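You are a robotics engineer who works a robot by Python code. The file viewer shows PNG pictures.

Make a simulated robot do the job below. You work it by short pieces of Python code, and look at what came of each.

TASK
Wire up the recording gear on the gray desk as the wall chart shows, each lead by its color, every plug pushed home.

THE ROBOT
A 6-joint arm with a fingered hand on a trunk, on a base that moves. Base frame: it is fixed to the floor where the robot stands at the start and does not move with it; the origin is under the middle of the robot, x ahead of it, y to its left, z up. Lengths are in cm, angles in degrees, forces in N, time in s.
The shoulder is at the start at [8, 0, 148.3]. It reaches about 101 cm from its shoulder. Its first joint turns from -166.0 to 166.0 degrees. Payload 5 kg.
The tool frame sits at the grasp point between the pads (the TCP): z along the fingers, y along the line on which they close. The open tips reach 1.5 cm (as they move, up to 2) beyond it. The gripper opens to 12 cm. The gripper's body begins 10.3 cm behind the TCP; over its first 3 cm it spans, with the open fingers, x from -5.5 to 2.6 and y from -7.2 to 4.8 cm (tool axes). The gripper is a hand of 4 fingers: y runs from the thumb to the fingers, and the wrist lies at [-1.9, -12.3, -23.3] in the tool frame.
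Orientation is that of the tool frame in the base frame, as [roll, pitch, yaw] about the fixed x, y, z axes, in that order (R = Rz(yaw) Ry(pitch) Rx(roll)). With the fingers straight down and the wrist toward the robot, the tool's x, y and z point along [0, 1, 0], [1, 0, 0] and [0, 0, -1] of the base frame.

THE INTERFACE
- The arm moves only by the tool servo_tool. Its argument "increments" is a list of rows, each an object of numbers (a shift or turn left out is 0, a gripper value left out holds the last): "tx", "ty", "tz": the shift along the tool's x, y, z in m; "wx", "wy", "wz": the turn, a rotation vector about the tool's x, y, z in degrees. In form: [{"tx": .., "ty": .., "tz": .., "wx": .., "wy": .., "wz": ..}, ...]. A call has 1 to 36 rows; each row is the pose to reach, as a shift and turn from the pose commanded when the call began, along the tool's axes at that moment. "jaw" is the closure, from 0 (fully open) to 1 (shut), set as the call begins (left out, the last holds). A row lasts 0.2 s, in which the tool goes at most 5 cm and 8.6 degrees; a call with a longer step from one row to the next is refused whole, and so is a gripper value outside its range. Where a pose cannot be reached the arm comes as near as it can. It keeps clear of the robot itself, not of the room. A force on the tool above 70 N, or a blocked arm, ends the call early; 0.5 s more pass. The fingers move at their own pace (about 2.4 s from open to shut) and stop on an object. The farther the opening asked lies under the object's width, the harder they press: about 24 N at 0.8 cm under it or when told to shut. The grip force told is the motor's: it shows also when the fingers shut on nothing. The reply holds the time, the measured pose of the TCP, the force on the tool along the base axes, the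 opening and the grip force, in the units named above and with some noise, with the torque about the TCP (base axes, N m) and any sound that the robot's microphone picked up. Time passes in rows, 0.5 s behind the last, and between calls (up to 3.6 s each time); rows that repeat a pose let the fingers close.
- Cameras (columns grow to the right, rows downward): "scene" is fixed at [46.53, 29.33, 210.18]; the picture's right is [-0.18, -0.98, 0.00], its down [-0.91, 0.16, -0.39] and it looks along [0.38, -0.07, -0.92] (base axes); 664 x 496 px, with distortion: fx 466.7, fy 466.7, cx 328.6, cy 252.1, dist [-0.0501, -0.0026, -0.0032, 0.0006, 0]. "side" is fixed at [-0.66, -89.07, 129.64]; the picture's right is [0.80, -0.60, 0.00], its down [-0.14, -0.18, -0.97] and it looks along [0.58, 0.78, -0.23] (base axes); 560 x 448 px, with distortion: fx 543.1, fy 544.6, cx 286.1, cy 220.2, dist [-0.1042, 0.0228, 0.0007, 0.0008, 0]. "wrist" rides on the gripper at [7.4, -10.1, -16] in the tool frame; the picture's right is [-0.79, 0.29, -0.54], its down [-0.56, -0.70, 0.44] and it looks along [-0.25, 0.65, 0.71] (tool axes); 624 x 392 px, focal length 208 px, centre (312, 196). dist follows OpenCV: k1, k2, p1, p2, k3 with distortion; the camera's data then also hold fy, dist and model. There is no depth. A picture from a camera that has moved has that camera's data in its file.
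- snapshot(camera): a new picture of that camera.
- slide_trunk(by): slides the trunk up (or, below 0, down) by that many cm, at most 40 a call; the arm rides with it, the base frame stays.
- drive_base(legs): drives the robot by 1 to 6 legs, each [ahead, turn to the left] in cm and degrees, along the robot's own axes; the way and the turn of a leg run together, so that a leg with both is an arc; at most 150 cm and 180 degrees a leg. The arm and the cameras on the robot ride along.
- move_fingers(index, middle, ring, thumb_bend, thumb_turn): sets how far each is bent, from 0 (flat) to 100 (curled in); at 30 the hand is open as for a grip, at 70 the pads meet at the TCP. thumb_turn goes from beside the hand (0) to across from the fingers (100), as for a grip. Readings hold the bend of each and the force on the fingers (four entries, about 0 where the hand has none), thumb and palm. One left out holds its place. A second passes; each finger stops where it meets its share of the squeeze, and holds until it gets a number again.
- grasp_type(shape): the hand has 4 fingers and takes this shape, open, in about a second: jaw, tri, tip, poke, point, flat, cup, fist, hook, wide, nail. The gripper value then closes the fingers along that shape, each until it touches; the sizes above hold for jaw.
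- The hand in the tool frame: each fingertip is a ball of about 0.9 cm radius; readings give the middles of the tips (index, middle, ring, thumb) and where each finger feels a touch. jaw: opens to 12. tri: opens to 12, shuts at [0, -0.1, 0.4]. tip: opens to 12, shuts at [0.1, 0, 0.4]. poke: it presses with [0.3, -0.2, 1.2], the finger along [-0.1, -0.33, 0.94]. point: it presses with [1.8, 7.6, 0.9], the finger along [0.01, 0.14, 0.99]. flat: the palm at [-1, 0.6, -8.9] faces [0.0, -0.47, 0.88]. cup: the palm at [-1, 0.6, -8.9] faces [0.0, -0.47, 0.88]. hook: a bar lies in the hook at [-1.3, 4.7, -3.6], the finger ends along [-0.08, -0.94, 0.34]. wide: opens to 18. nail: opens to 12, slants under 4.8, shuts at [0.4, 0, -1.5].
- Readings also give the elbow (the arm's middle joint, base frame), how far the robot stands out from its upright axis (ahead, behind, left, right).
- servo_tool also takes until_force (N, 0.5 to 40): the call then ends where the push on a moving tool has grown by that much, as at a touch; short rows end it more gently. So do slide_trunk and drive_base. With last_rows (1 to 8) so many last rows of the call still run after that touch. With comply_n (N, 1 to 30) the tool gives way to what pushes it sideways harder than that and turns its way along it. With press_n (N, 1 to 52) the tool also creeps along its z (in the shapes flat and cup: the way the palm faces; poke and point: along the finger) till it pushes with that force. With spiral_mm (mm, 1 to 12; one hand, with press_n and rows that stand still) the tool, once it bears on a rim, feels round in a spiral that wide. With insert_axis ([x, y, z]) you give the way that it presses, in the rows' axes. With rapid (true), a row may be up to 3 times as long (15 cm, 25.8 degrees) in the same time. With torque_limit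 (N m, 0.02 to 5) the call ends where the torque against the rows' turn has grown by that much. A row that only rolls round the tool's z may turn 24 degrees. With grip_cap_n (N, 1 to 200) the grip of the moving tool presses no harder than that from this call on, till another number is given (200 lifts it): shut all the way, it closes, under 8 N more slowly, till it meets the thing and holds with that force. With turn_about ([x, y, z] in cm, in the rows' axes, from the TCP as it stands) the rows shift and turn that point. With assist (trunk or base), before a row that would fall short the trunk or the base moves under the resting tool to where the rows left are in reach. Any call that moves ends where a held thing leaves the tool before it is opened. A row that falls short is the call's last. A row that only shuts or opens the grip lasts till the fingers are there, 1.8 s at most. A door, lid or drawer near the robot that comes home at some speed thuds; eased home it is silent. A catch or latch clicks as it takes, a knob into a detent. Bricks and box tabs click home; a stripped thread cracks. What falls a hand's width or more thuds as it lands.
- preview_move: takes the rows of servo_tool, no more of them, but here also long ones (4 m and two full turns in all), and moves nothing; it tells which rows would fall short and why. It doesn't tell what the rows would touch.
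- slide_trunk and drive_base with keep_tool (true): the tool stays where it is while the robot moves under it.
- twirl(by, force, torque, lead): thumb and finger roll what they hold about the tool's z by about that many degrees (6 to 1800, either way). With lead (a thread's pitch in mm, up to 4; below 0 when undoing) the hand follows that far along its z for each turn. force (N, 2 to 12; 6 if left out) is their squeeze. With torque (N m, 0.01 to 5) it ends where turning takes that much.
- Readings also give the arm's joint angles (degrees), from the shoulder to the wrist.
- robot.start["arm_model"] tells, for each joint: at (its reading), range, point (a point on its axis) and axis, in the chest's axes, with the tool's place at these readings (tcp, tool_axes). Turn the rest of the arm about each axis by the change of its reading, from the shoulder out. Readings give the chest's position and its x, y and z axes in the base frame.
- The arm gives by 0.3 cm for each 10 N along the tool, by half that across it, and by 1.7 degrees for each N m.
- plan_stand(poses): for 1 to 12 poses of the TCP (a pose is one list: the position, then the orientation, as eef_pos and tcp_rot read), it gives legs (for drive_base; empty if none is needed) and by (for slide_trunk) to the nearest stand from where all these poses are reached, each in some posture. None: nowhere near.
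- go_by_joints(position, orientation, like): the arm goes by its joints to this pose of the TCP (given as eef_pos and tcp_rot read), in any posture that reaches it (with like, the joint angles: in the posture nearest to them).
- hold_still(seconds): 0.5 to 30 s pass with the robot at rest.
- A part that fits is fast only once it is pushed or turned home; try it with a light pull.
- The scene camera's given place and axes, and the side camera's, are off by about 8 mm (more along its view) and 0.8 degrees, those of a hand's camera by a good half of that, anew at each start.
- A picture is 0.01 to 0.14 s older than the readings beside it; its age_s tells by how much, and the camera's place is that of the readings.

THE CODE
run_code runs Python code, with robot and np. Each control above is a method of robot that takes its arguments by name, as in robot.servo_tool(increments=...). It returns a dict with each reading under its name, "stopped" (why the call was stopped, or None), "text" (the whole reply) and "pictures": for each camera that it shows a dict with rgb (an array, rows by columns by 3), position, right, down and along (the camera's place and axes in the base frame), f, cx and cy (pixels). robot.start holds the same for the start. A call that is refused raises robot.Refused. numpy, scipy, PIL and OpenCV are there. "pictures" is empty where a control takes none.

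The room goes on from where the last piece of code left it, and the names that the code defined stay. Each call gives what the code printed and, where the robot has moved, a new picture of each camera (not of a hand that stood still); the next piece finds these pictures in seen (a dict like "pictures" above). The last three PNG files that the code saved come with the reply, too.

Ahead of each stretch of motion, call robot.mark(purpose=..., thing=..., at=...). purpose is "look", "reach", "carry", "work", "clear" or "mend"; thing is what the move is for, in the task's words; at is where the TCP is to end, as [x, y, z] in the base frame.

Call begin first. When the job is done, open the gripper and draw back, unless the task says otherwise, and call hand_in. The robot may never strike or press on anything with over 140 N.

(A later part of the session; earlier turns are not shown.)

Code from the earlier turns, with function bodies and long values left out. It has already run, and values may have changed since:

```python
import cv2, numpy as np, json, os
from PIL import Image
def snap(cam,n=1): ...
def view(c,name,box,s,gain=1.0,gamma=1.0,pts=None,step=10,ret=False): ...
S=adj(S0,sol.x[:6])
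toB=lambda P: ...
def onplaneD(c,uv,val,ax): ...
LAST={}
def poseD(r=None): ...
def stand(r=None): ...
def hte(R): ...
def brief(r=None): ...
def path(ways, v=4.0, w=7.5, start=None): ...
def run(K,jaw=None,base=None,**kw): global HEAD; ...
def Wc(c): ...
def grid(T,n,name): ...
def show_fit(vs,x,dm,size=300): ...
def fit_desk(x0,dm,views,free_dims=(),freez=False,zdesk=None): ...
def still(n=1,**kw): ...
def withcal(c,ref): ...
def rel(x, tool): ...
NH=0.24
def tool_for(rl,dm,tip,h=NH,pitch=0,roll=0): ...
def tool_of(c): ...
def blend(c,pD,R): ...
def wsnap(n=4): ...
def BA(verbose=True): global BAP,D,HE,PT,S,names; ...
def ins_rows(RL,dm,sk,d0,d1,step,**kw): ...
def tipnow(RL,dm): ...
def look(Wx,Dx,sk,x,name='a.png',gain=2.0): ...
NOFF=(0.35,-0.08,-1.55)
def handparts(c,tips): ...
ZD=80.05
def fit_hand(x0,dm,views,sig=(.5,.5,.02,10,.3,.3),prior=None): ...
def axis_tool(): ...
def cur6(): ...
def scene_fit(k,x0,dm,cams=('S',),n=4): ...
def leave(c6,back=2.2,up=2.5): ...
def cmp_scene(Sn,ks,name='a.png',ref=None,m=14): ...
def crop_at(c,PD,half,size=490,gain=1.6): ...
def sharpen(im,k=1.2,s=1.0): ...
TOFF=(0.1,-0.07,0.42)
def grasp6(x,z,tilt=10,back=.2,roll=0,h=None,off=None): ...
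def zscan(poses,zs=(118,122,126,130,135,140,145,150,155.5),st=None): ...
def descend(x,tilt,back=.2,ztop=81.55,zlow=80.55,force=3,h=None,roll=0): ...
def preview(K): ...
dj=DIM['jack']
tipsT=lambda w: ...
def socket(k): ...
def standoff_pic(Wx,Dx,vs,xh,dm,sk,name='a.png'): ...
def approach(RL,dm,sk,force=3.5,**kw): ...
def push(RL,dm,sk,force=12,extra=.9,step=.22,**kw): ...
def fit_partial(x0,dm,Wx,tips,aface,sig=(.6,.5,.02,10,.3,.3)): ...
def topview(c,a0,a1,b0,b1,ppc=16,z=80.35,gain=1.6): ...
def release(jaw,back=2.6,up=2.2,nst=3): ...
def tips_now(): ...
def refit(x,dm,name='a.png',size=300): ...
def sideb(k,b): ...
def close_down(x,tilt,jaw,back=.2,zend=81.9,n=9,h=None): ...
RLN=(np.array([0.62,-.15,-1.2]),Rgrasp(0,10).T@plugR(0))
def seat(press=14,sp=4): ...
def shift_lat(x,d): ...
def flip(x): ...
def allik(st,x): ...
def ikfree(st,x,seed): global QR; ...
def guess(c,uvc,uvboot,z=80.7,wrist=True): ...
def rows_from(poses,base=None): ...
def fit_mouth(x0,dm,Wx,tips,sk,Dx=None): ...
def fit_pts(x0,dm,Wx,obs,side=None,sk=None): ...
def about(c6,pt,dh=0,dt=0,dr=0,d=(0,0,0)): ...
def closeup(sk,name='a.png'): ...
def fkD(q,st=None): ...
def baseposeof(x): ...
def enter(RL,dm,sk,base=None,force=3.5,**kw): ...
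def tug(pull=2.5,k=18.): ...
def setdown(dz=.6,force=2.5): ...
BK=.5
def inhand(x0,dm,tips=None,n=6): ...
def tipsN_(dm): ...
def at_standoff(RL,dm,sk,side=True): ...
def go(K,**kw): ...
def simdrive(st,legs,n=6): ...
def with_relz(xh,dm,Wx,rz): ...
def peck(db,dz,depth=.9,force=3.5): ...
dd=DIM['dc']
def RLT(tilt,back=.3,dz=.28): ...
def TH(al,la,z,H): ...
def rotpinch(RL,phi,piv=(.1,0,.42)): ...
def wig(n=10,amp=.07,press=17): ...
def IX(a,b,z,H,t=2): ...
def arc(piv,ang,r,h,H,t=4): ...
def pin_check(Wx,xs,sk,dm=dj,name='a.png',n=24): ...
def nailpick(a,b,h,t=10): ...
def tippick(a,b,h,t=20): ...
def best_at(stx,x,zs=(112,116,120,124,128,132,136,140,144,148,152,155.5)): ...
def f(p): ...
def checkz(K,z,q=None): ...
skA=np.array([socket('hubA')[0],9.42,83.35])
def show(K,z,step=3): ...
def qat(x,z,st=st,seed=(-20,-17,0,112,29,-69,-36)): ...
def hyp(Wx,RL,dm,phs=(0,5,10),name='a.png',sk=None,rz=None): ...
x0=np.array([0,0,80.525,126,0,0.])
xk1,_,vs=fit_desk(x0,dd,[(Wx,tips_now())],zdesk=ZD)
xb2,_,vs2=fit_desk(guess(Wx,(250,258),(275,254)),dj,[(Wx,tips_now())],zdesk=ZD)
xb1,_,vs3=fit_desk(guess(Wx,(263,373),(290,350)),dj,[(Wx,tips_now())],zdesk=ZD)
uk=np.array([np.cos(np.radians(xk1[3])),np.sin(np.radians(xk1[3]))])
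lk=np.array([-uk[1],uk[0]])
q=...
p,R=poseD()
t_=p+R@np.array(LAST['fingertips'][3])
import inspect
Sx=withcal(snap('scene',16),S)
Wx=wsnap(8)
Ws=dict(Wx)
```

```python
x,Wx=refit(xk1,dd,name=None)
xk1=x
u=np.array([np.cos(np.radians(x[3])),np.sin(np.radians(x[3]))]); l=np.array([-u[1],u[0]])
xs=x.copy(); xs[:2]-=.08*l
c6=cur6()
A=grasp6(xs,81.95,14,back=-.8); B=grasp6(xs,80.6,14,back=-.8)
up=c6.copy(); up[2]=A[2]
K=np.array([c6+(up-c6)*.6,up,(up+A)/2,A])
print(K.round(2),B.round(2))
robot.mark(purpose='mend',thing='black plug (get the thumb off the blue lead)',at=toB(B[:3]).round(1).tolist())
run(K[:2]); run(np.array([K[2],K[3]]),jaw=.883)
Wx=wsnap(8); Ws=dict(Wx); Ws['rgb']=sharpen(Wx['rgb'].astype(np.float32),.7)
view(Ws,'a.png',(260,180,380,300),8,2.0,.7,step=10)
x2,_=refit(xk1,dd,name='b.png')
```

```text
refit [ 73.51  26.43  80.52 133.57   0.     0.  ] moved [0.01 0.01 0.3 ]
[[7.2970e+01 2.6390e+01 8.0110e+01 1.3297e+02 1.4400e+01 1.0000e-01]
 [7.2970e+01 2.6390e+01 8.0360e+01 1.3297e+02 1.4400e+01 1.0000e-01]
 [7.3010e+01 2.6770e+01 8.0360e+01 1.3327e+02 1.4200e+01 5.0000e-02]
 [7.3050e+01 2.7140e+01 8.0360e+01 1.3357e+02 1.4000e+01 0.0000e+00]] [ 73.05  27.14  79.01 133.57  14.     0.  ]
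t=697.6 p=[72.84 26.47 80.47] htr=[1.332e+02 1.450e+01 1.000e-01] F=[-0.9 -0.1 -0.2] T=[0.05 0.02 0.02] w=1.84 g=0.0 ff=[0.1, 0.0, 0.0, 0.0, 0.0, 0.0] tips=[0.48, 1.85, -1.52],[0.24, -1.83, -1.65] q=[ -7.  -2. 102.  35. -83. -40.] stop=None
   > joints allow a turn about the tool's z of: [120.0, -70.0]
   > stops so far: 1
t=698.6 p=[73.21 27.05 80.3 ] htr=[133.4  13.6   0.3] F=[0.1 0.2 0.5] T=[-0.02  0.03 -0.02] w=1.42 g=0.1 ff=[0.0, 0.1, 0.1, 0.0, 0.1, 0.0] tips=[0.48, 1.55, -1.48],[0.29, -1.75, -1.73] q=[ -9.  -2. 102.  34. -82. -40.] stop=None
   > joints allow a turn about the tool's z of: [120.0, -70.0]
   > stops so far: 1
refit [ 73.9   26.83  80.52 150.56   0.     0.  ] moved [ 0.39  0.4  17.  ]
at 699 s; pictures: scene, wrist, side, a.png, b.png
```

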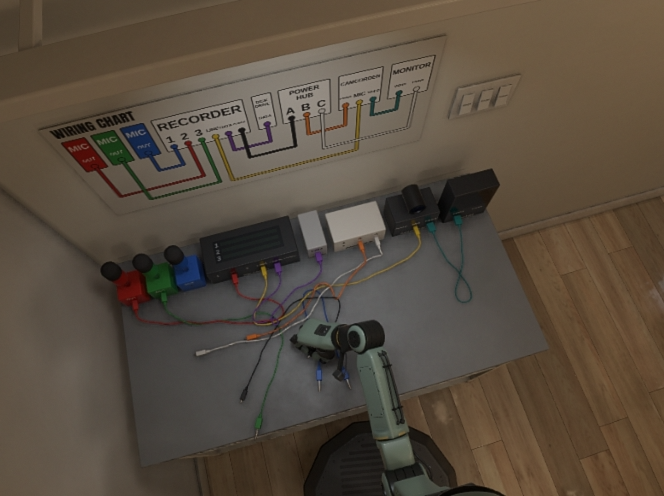

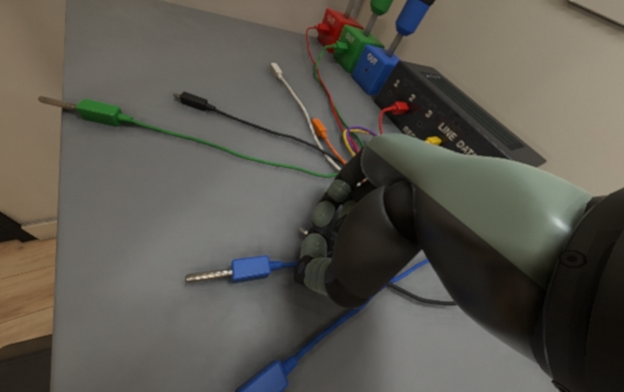

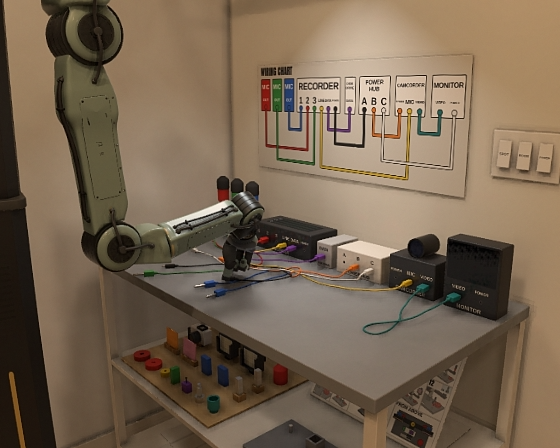

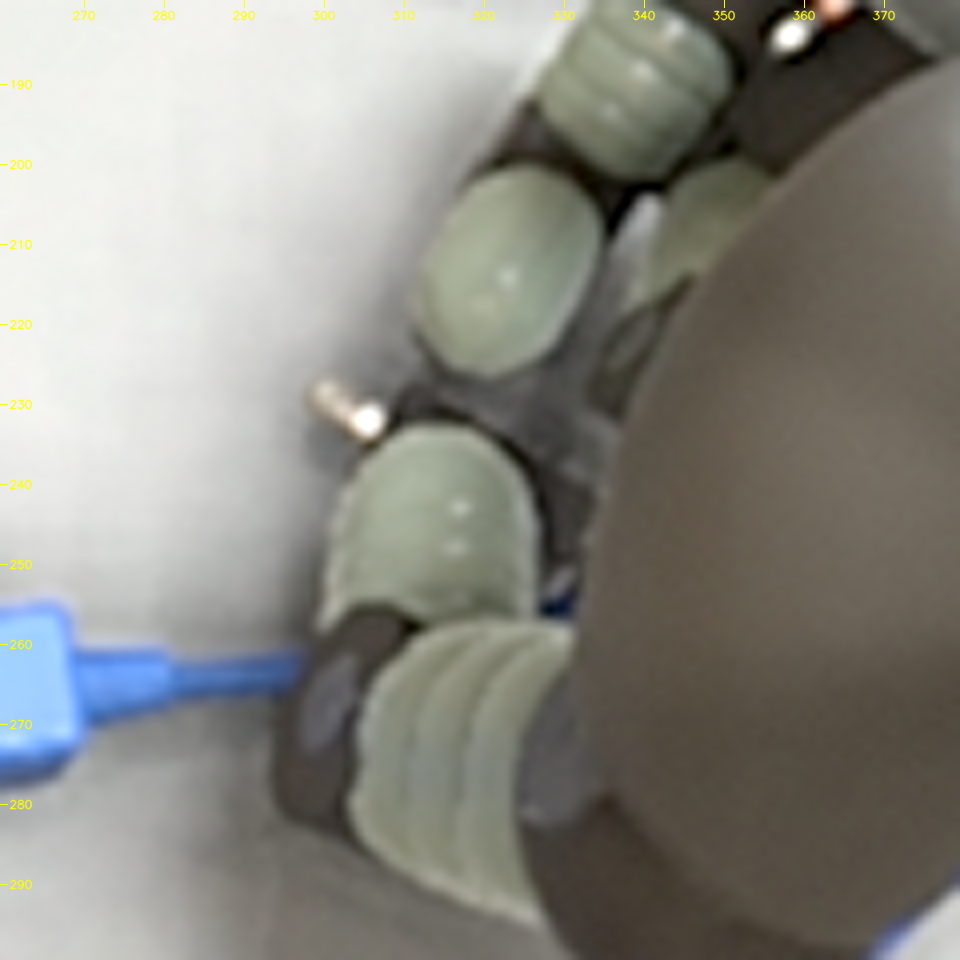

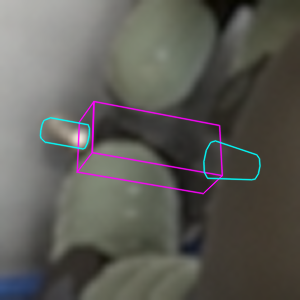

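```python
robot.mark(purpose='reach',thing='black plug',at=toB(B[:3]).round(1).tolist())
descend(xs,14,back=-.8,ztop=81.75,zlow=80.55)
Wx=wsnap(8); Ws=dict(Wx); Ws['rgb']=sharpen(Wx['rgb'].astype(np.float32),.7)
view(Ws,'a.png',(260,180,380,300),8,2.0,.7,step=10)
x2,_=refit(xk1,dd,name='b.png')
```

```text
t=700.7 p=[72.98 27.14 79.55] htr=[ 1.336e+02  1.400e+01 -1.000e-01] F=[-0.8 -0.7  2.2] T=[-0.03  0.04 -0.01] w=1.53 g=0.0 ff=[0.0, 0.0, 0.0, 0.0, 0.0, 0.0] tips=[0.34, 1.72, -1.47],[0.16, -1.7, -1.55] q=[ -8.  -2. 101.  35. -80. -41.] stop=stopped in row 8: the force on the tool changed by as much as was asked; the commanded pose now lies on the row's line, as far along as the tool got
   > joints allow a turn about the tool's z of: [120.0, -80.0]
   > stops so far: 1
   > stopped in row 8: the force on the tool changed by as much as was asked; the commanded pose now lies on the row's line, as far along as the tool got
refit [ 73.75  26.54  80.52 139.7    0.     0.  ] moved [0.24 0.11 6.13]
at 701 s; pictures: scene, wrist, side, a.png, b.png
```

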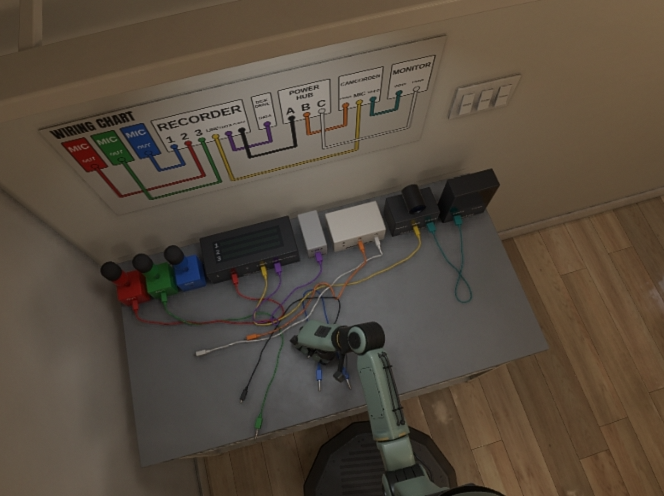

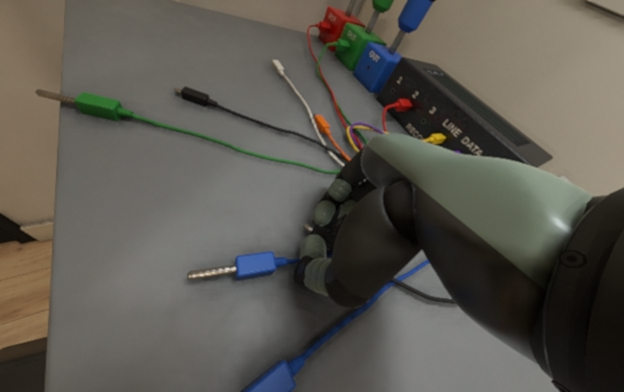

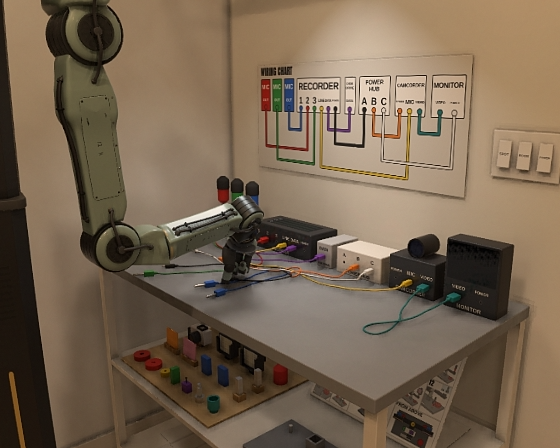

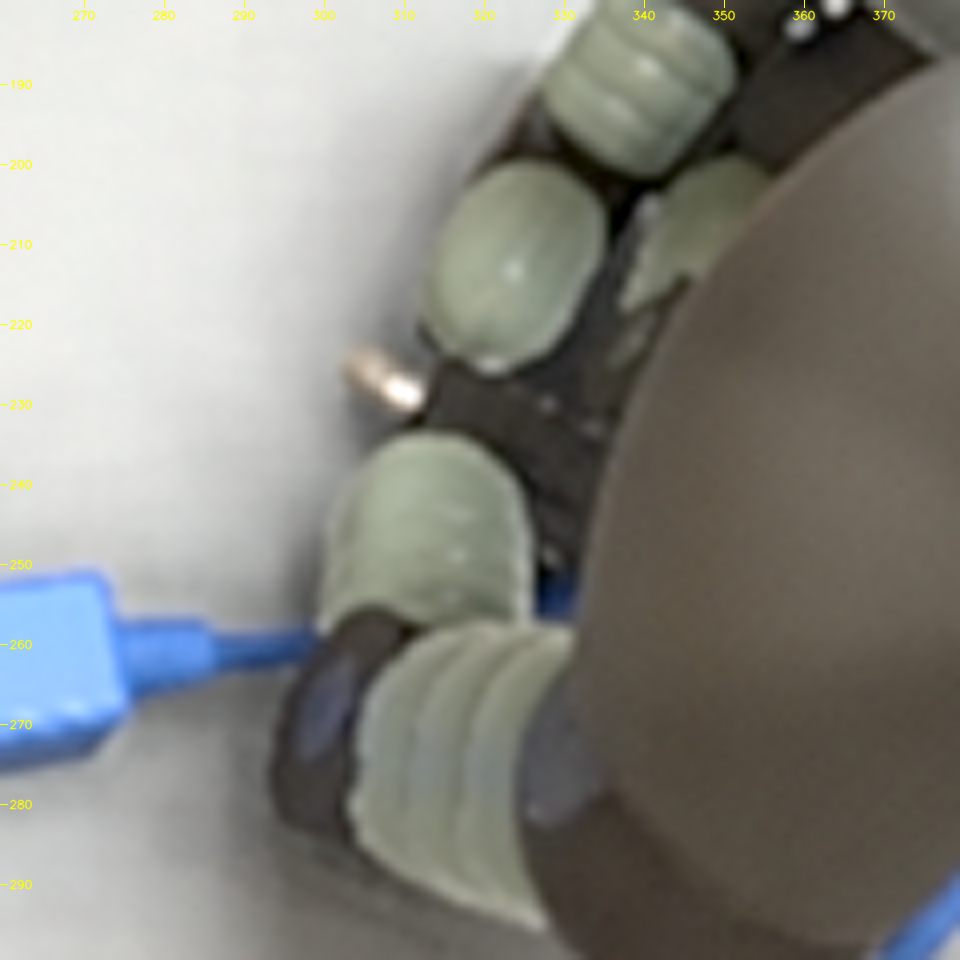

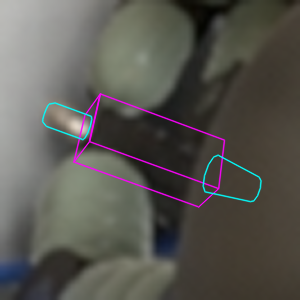

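```python
still(2,jaw=1.0,press_n=3)
Wx=wsnap(8); Ws=dict(Wx); Ws['rgb']=sharpen(Wx['rgb'].astype(np.float32),.7)
view(Ws,'a.png',(260,180,380,300),8,2.0,.7,step=10)
```

```text
t=702.6 p=[72.97 27.14 79.4 ] htr=[ 1.334e+02  1.400e+01 -1.000e-01] F=[-0.6 -1.1  3.4] T=[ 0.    0.01 -0.02] w=0.67 g=24.1 ff=[19.0, 0.1, 0.1, 0.0, 19.5, 0.0] tips=[0.73, 1.2, -1.56],[0.31, -1.36, -1.73] q=[ -8.  -2. 101.  35. -80. -41.] stop=None
   > mean force: [-0.6, -1.29, 2.71]
   > touch: [[0.43, 0.54, -1.11], -, -, [0.27, -0.58, -1.2]]
   > joints allow a turn about the tool's z of: [120.0, -80.0]
   > stops so far: 1
at 704 s; pictures: scene, wrist, side, a.png
```

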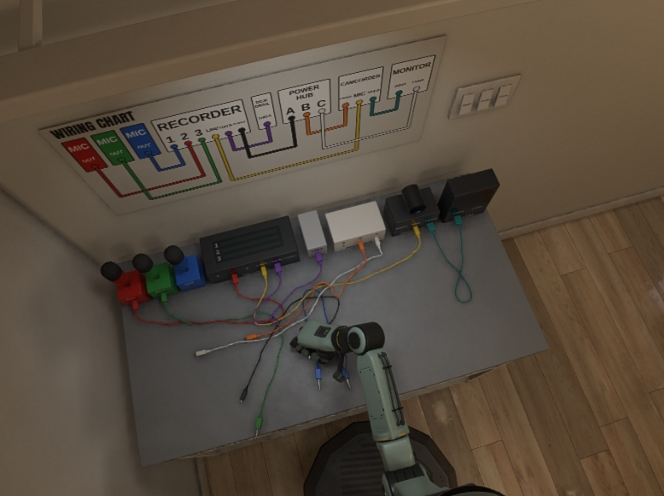

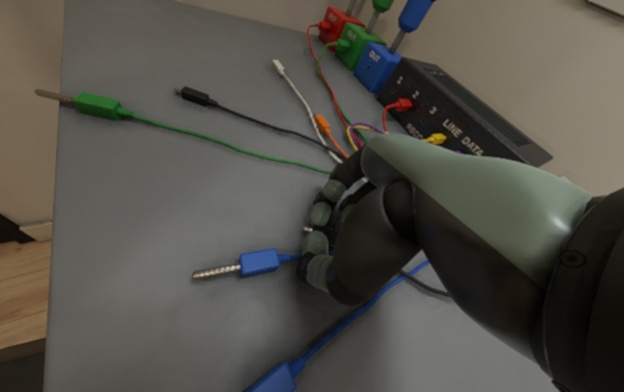

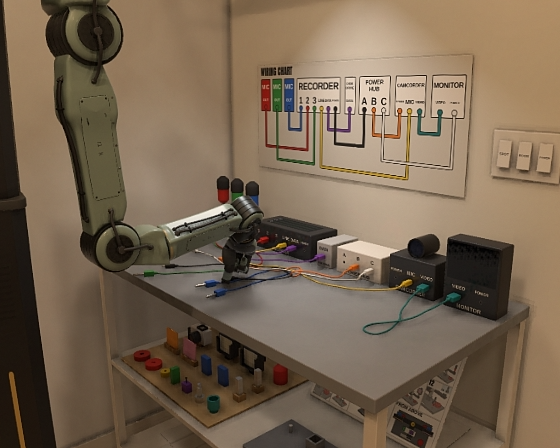

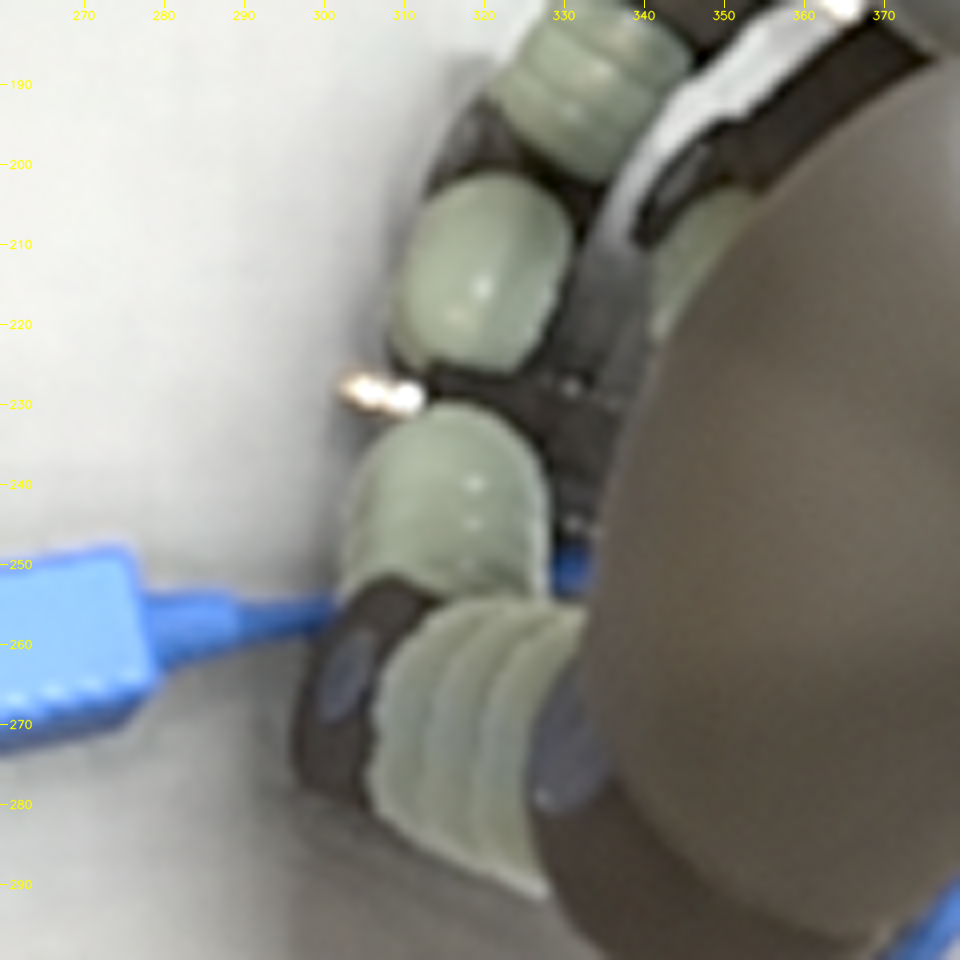

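```python
c6=cur6()
tgt=np.array([76.0,30.0,81.0,128,14,0])
robot.mark(purpose='carry',thing='black plug, off the blue lead',at=toB(tgt[:3]-[0,0,1.6]).round(1).tolist())
K=path([c6+[0,0,.8,0,0,0],c6+[.7,.6,1.9,-1,0,0],tgt],v=1.0,w=3)
go(K)
Wx=wsnap(8); Ws=dict(Wx); Ws['rgb']=sharpen(Wx['rgb'].astype(np.float32),.7)
view(Ws,'a.png',(240,170,400,320),6,2.0,.7,step=10)
Sx=withcal(snap('scene',12),S); Image.fromarray(topview(Sx,60,96,8,44,ppc=24,gain=2.0)).save('b.png')
```

```text
rows 7 maxerr 0.0 margins [151.  64.  44. 129.  33. 132.] clear 12.1 qend [-13.   0. 101.  31. -77. -31.]
t=705.6 p=[76.02 29.95 80.76] htr=[128.3  13.9  -0.2] F=[-0.1  0.8 -0.8] T=[ 0.02 -0.02  0.  ] w=0.64 g=23.7 ff=[19.0, 0.0, 0.0, 0.1, 19.1, 0.1] tips=[0.73, 1.2, -1.56],[0.26, -1.3, -1.7] q=[-13.   0. 100.  31. -76. -31.] stop=None
   > touch: [[0.43, 0.6, -1.14], -, -, [0.32, -0.62, -1.23]]
   > joints allow a turn about the tool's z of: [120.0, -90.0]
   > stops so far: 1
at 706 s; pictures: scene, wrist, side, a.png, b.png
```

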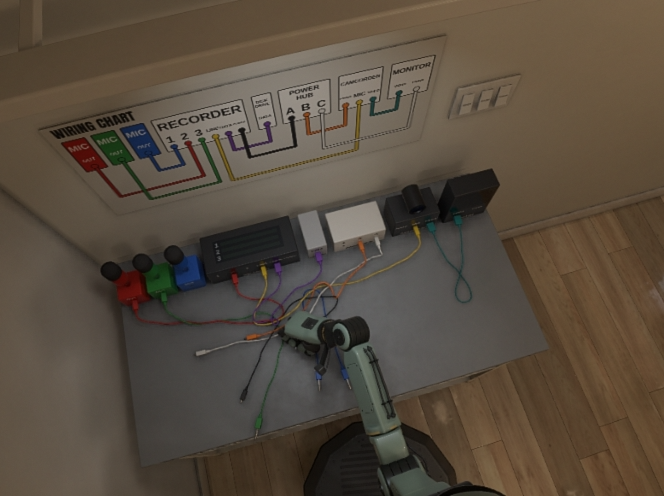

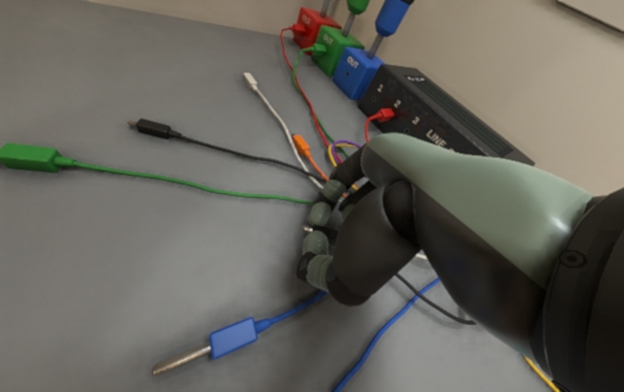

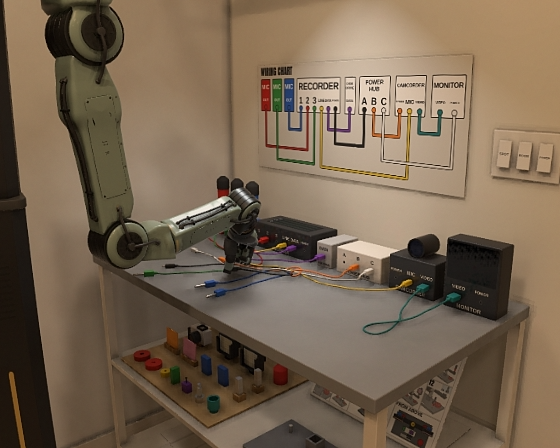

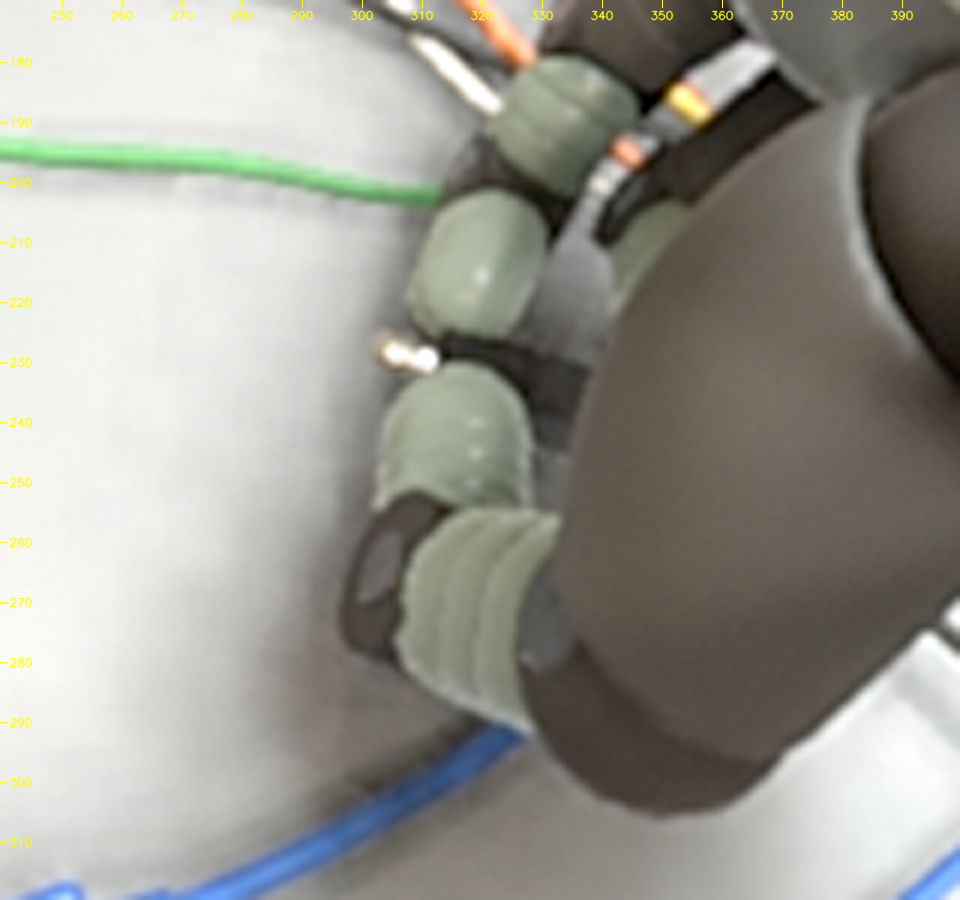

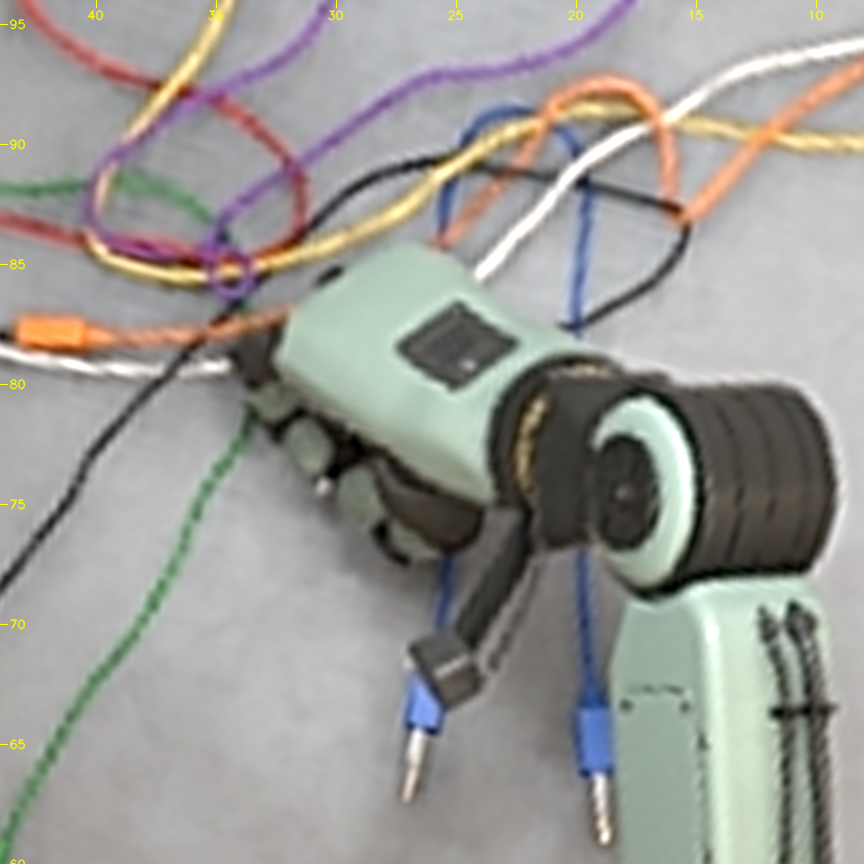

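```python
c6=cur6()
robot.mark(purpose='carry',thing='black plug, set down for a grip farther back',at=toB([c6[0],c6[1],79.35]).round(1).tolist())
K=np.array([c6-[0,0,d,0,0,0] for d in (.4,.8,1.05,1.25,1.42,1.58,1.72)])
run(K,until_force=2.5)
c6=cur6()
u=np.array([np.cos(np.radians(c6[3])),np.sin(np.radians(c6[3]))])
b1=c6+np.r_[-.6*u,.35,0,0,0]; b2=c6+np.r_[-1.2*u,.45,0,0,0]
robot.mark(purpose='reach',thing='black plug',at=toB(b2[:3]).round(1).tolist())
run(np.array([c6,c6+[0,0,.1,0,0,0],c6+[0,0,.25,0,0,0],b1,b2]),jaw=.81)
Wx=wsnap(8); Ws=dict(Wx); Ws['rgb']=sharpen(Wx['rgb'].astype(np.float32),.7)
view(Ws,'a.png',(260,180,380,300),8,2.0,.7,step=10)
x0=np.r_[c6[:2]-.85*u,80.52,c6[3]+5,0,0]
xk1,_=refit(x0,dd,name='b.png')
```

```text
t=707.6 p=[75.96 30.   79.44] htr=[128.3  13.9  -0.3] F=[ 0.3 -1.   0.3] T=[ 0.03 -0.01 -0.02] w=0.64 g=23.7 ff=[19.3, 0.1, 0.1, 0.1, 19.4, 0.1] tips=[0.73, 1.2, -1.56],[0.26, -1.3, -1.7] q=[-14.   0.  98.  32. -74. -32.] stop=stopped in row 7: the force on the tool changed by as much as was asked; the commanded pose now lies on the row's line, as far along as the tool got
   > touch: [[0.41, 0.57, -1.07], -, -, [0.28, -0.59, -1.19]]
   > joints allow a turn about the tool's z of: [120.0, -100.0]
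   > stops so far: 1
   > stopped in row 7: the force on the tool changed by as much as was asked; the commanded pose now lies on the row's line, as far along as the tool got
t=709.8 p=[76.72 29.1  80.06] htr=[128.3  14.   -0.3] F=[0.  0.4 0.2] T=[-0.01  0.01  0.  ] w=2.34 g=0.0 ff=[0.0, 0.0, 0.0, 0.0, 0.1, 0.1] tips=[0.37, 2.06, -1.43],[0.14, -2.2, -1.62] q=[-12.   1.  98.  32. -76. -33.] stop=None
   > joints allow a turn about the tool's z of: [120.0, -100.0]
   > stops so far: 1
refit [ 76.87  28.82  80.52 143.3    0.     0.  ] moved [ 0.38 -0.51 10.02]
at 710 s; pictures: scene, wrist, side, a.png, b.png
```

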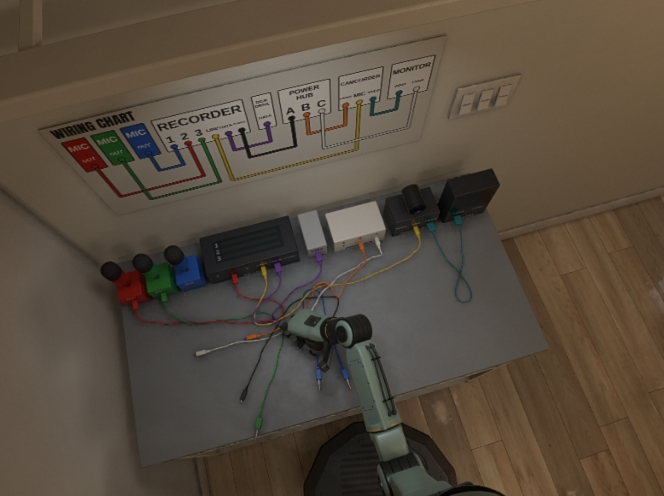

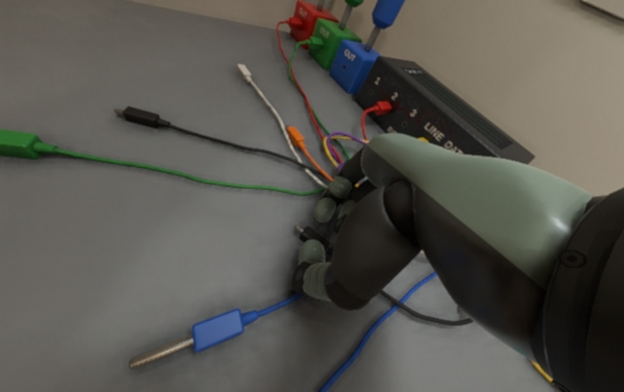

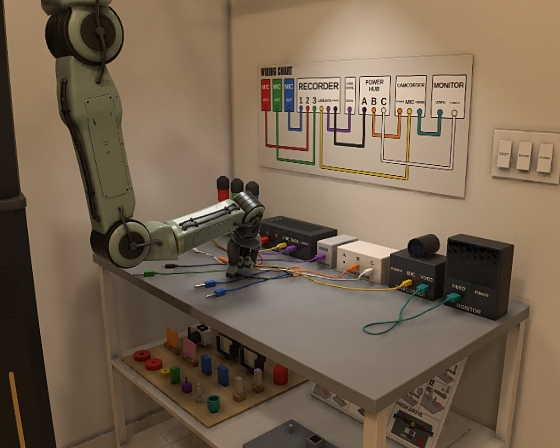

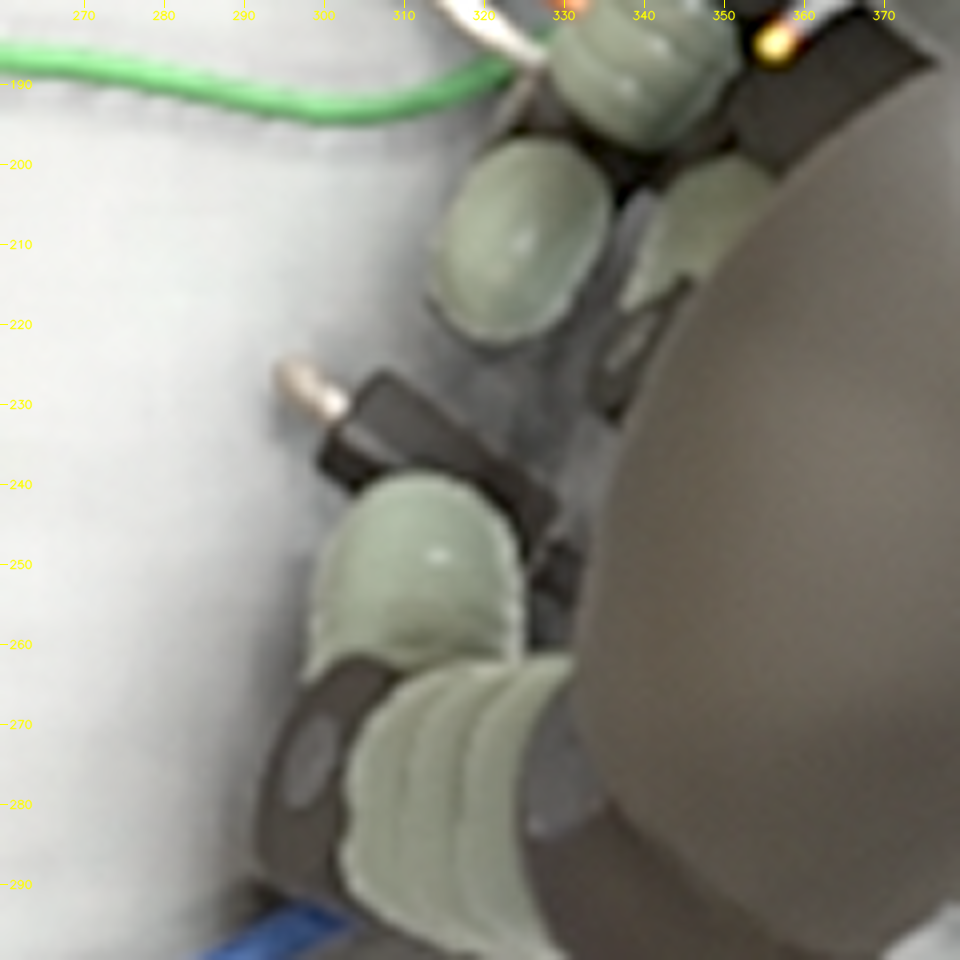

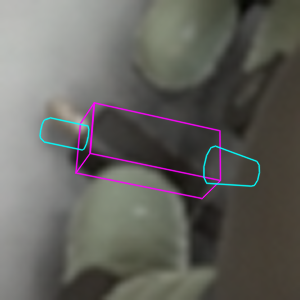

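```python
p=np.ravel(onplaneD(Wc(Wx),np.array([[295.5,226.3]]),80.52,2)); q=np.ravel(onplaneD(Wc(Wx),np.array([[329,250.5]]),80.52,2)); d=p-q
print(p,q,np.linalg.norm(d),np.degrees(np.arctan2(d[1],d[0])))
x0=np.r_[p[:2]-2.15*d[:2]/np.linalg.norm(d[:2]),80.52,np.degrees(np.arctan2(d[1],d[0])),0,0]
xk1,_=refit(x0,dd,name='b.png',size=500)
```

```text
[75.50227407 30.50318331 80.52      ] [77.19253197 27.07079949 80.52      ] 3.825994049049652 116.21767854784449
refit [ 76.52  28.57  80.52 118.63   0.     0.  ] moved [ 0.07 -0.01  2.41]
at 710 s; pictures: b.png
```

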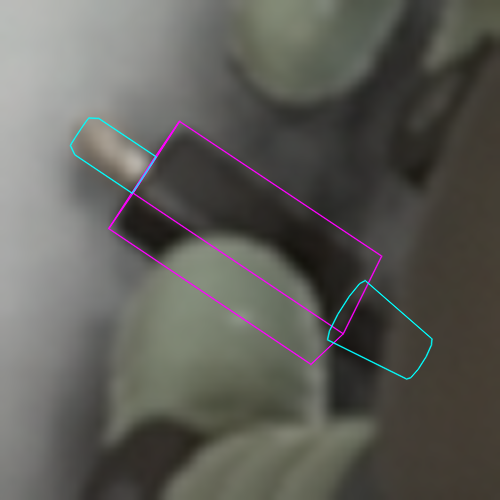

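```python
B=grasp6(xk1,80.9,12,back=BK)
robot.mark(purpose='reach',thing='black plug',at=toB(B[:3]).round(1).tolist())
descend(xk1,12,back=BK,ztop=81.5,zlow=80.55)
Wx=wsnap(8); xk1,_=refit(xk1,dd,name='b.png',size=400)
```

```text
t=712.1 p=[76.99 28.13 79.45] htr=[118.7  12.1  -0.2] F=[-0.4 -0.3 -0.3] T=[ 0.01  0.02 -0.03] w=2.35 g=0.0 ff=[0.0, 0.0, 0.1, 0.0, 0.0, 0.0] tips=[0.37, 2.06, -1.43],[0.28, -2.23, -1.53] q=[-13.  -2. 101.  26. -70. -24.] stop=stopped in row 9: the force on the tool changed by as much as was asked; the commanded pose now lies on the row's line, as far along as the tool got
   > joints allow a turn about the tool's z of: [120.0, -110.0]
   > stops so far: 1
   > stopped in row 9: the force on the tool changed by as much as was asked; the commanded pose now lies on the row's line, as far along as the tool got
refit [ 76.49  28.54  80.52 119.25   0.     0.  ] moved [-0.03 -0.02  0.62]
at 712 s; pictures: scene, wrist, side, b.png
```

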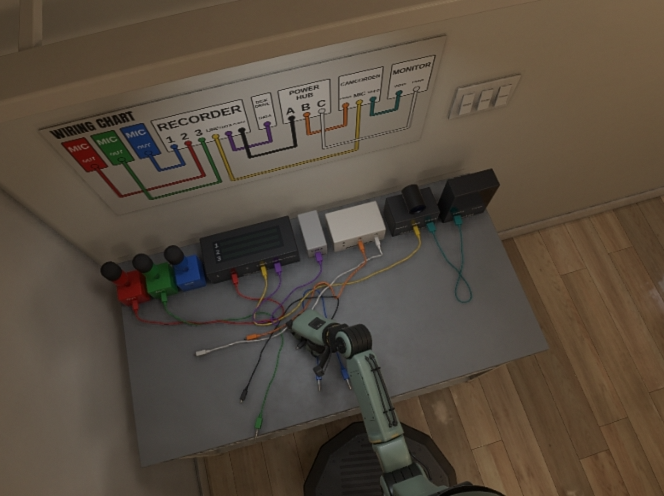

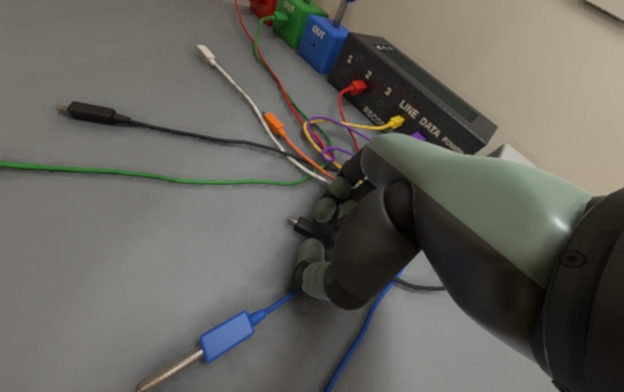

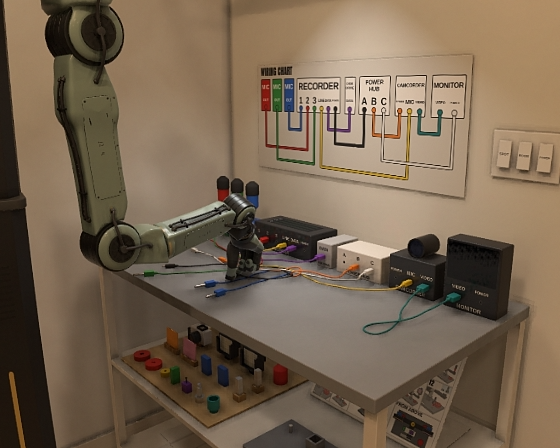

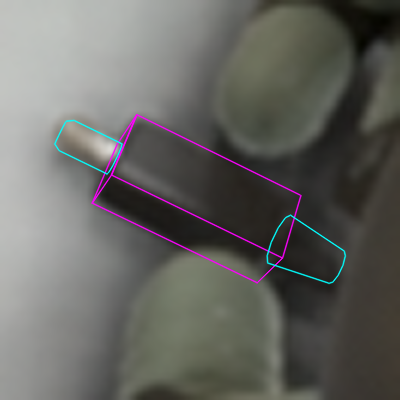

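```python
still(2,jaw=1.0,press_n=3)
xh,Wx,vs=inhand(xk1,dd); RL=rel(xh,tool_of(Wx)); print(xh.round(2),RL[0].round(2))
grid(show_fit(vs,xh,dd,400),1,'a.png')
print(skA,stand())
so=tool_for(RL,dd,skA-[2.5,0,-.05],roll=-12); print(so.round(2))
c6=cur6()
ways=[c6+[0,0,1.2,0,0,0],[79.5,25,85,112,12,0],[83,17,89,80,12,-2],[87,10,89.5,40,12,-6],[91.5,8.8,86.5,10,12,-10],so]
K=path(ways,v=3.2,w=7); show(K,141); show(K,138)
print(K[::2].round(1))
```

```text
t=714.3 p=[76.85 28.25 79.32] htr=[118.7  12.   -0.2] F=[0.6 0.7 2.5] T=[ 0.    0.03 -0.04] w=0.61 g=24.1 ff=[24.7, 0.0, 0.0, 0.0, 23.7, 0.0] tips=[0.49, 0.91, -1.5],[0.21, -1.46, -1.77] q=[-13.  -2. 101.  26. -70. -24.] stop=None
   > mean force: [-0.51, 0.34, 3.53]
   > touch: [[0.53, 0.41, -1.41], -, -, [0.18, -0.84, -1.54]]
   > joints allow a turn about the tool's z of: [120.0, -110.0]
   > stops so far: 1
[ 76.41  28.53  80.53 124.39   0.     0.  ] [ 0.73 -0.18 -1.05]
[100.8976957   9.42       83.35     ] (np.float64(24.8431230479704), np.float64(15.801906126268504), np.float64(-10.268358620147607), np.float64(141.02))
[ 95.59   9.03  82.28  -5.59  13.33 -12.13]
rows 21 maxerr 0.0 margins [142.  64.  32. 113.  25.  58.] clear 6.9 qend [-22.  32.  52. -51. -89. 114.]
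   J2min -2.0 J4 52.0 115.0 J6 -90.0
rows 21 maxerr 0.0 margins [142.  65.  29. 113.  22.  63.] clear 6.9 qend [-22.  31.  59. -51. -93. 109.]
   J2min -1.0 J4 59.0 118.0 J6 -93.0
[[ 76.9  28.2  80.9 118.7  12.   -0.2]
 [ 79.6  24.9  85.1 111.7  12.   -0. ]
 [ 81.3  21.   87.6  98.3  12.   -0.6]
 [ 82.5  18.   88.8  84.8  12.   -1.6]
 [ 83.9  15.2  89.2  71.4  12.   -2.7]
 [ 85.1  12.4  89.4  57.9  12.   -4. ]
 [ 86.5  10.4  89.5  44.5  12.   -5.5]
 [ 88.1   9.5  89.2  31.1  12.   -7.1]
 [ 90.1   8.9  87.7  17.7  12.   -8.9]
 [ 92.8   8.8  85.3   4.4  12.2 -10.8]
 [ 95.6   9.   82.3  -5.6  13.3 -12.1]]
at 714 s; pictures: scene, wrist, side, a.png
```

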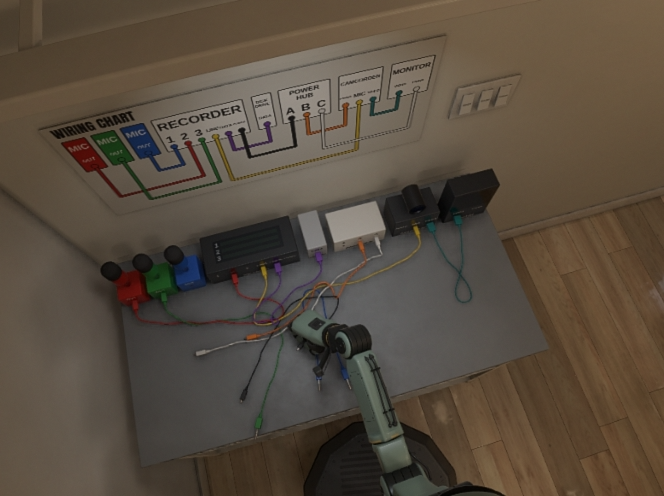

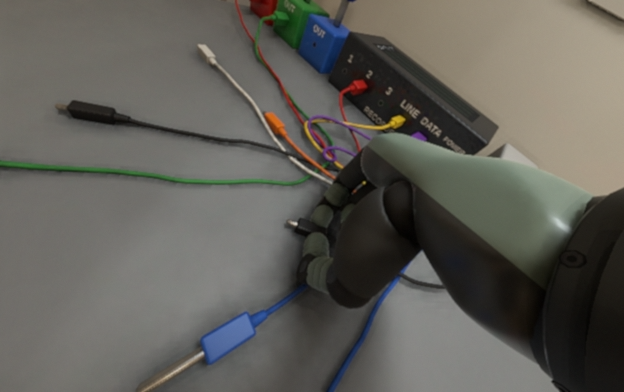

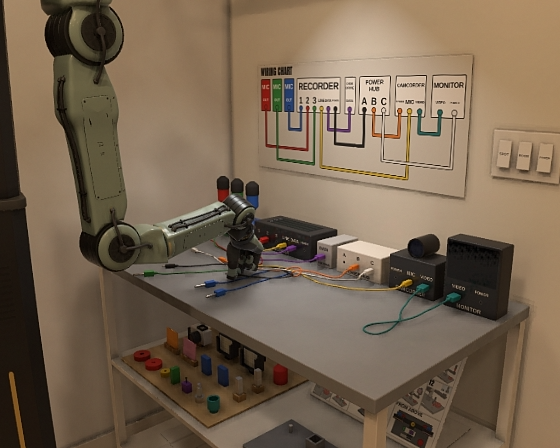

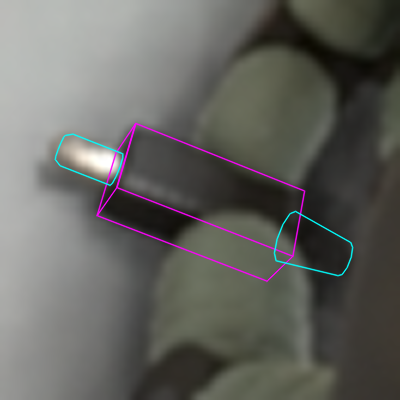

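```python
robot.mark(purpose='carry',thing='black plug to power hub A',at=toB(so[:3]).round(1).tolist())
so[2]+=.1
ways[-1]=so
K=path(ways,v=3.2,w=7)
go(K)
xh,Wx=at_standoff(RL,dd,skA)
```

```text
rows 21 maxerr 0.0 margins [142.  64.  32. 113.  25.  58.] clear 7.0 qend [-22.  32.  52. -51. -89. 114.]
t=719.0 p=[95.6   8.69 82.09] htr=[ -5.7  12.9 -12.4] F=[-0.3 -0.8  0.9] T=[0.03 0.08 0.01] w=0.59 g=23.8 ff=[23.8, 0.0, 0.1, 0.1, 21.6, 0.0] tips=[0.53, 0.87, -1.48],[0.31, -1.54, -1.65] q=[-22.  33.  51. -51. -89. 114.] stop=None
   > touch: [[0.49, 0.33, -1.5], -, -, [0.33, -0.78, -1.64]]
   > joints allow a turn about the tool's z of: [30.0, -220.0]
   > stops so far: 1
plug [ 96.14   9.08  83.17  -4.85  -0.29 -12.2 ] tip-sk [-2.46 -0.54 -0.2 ] rel [ 0.84 -0.21 -1.03]
free pitch [ 96.15   9.07  83.17  -2.49   2.2  -12.19] tip-sk [-2.45 -0.45 -0.1 ] 1078 1064
at 719 s; pictures: scene, wrist, side, a.png
```

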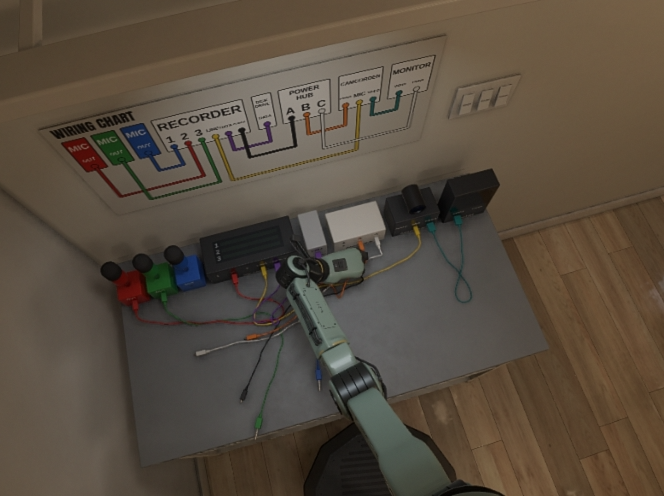

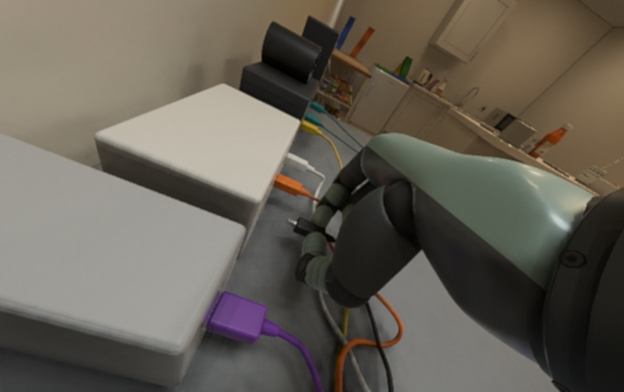

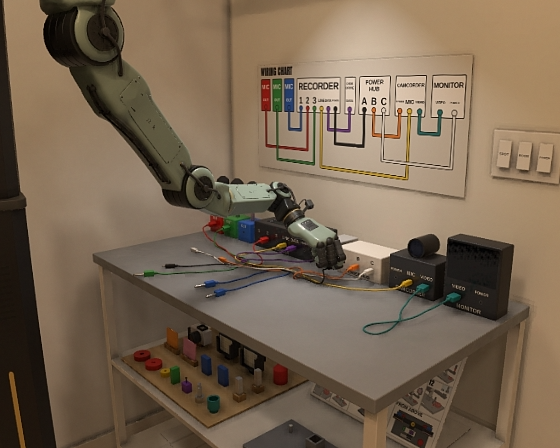

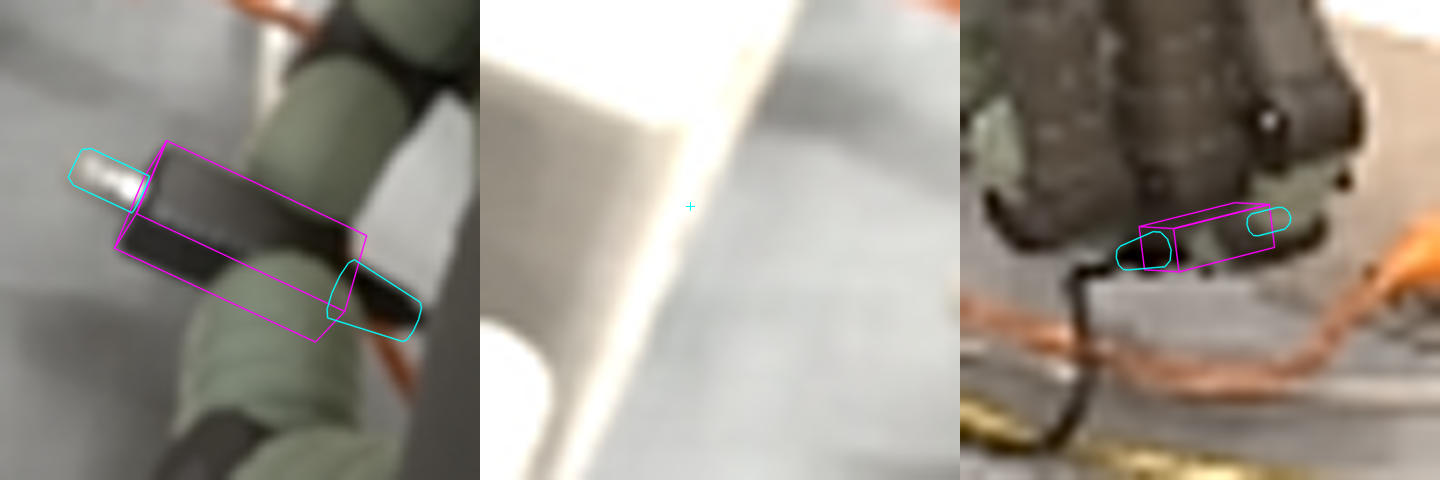

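```python
c=snap('wrist',1); print({k:v for k,v in c['r'].items() if k in ('eef_pos','tcp_rot')}, tool_of(c)[0].round(2), hte(tool_of(c)[1]).round(1), tool_of(Wx)[0].round(2))
Wx=wsnap(10); xs_=hyp(Wx,RL,dd,(0,4,8),sk=skA)
```

```text
{} [95.36  8.67 82.03] [ -5.5  13.1 -12.4] [95.52  8.68 82.05]
0 [ 96.15   9.08  83.17  -4.86  -0.28 -12.17] tip-sk [-2.46 -0.54 -0.19] 1097
4 [ 96.15   9.07  83.17  -0.94   3.7  -12.18] tip-sk [-2.45 -0.38 -0.03] 1074
8 [ 96.17   9.06  83.17   2.85   7.67 -12.17] tip-sk [-2.45 -0.24  0.12] 1077
at 719 s; pictures: a.png
```

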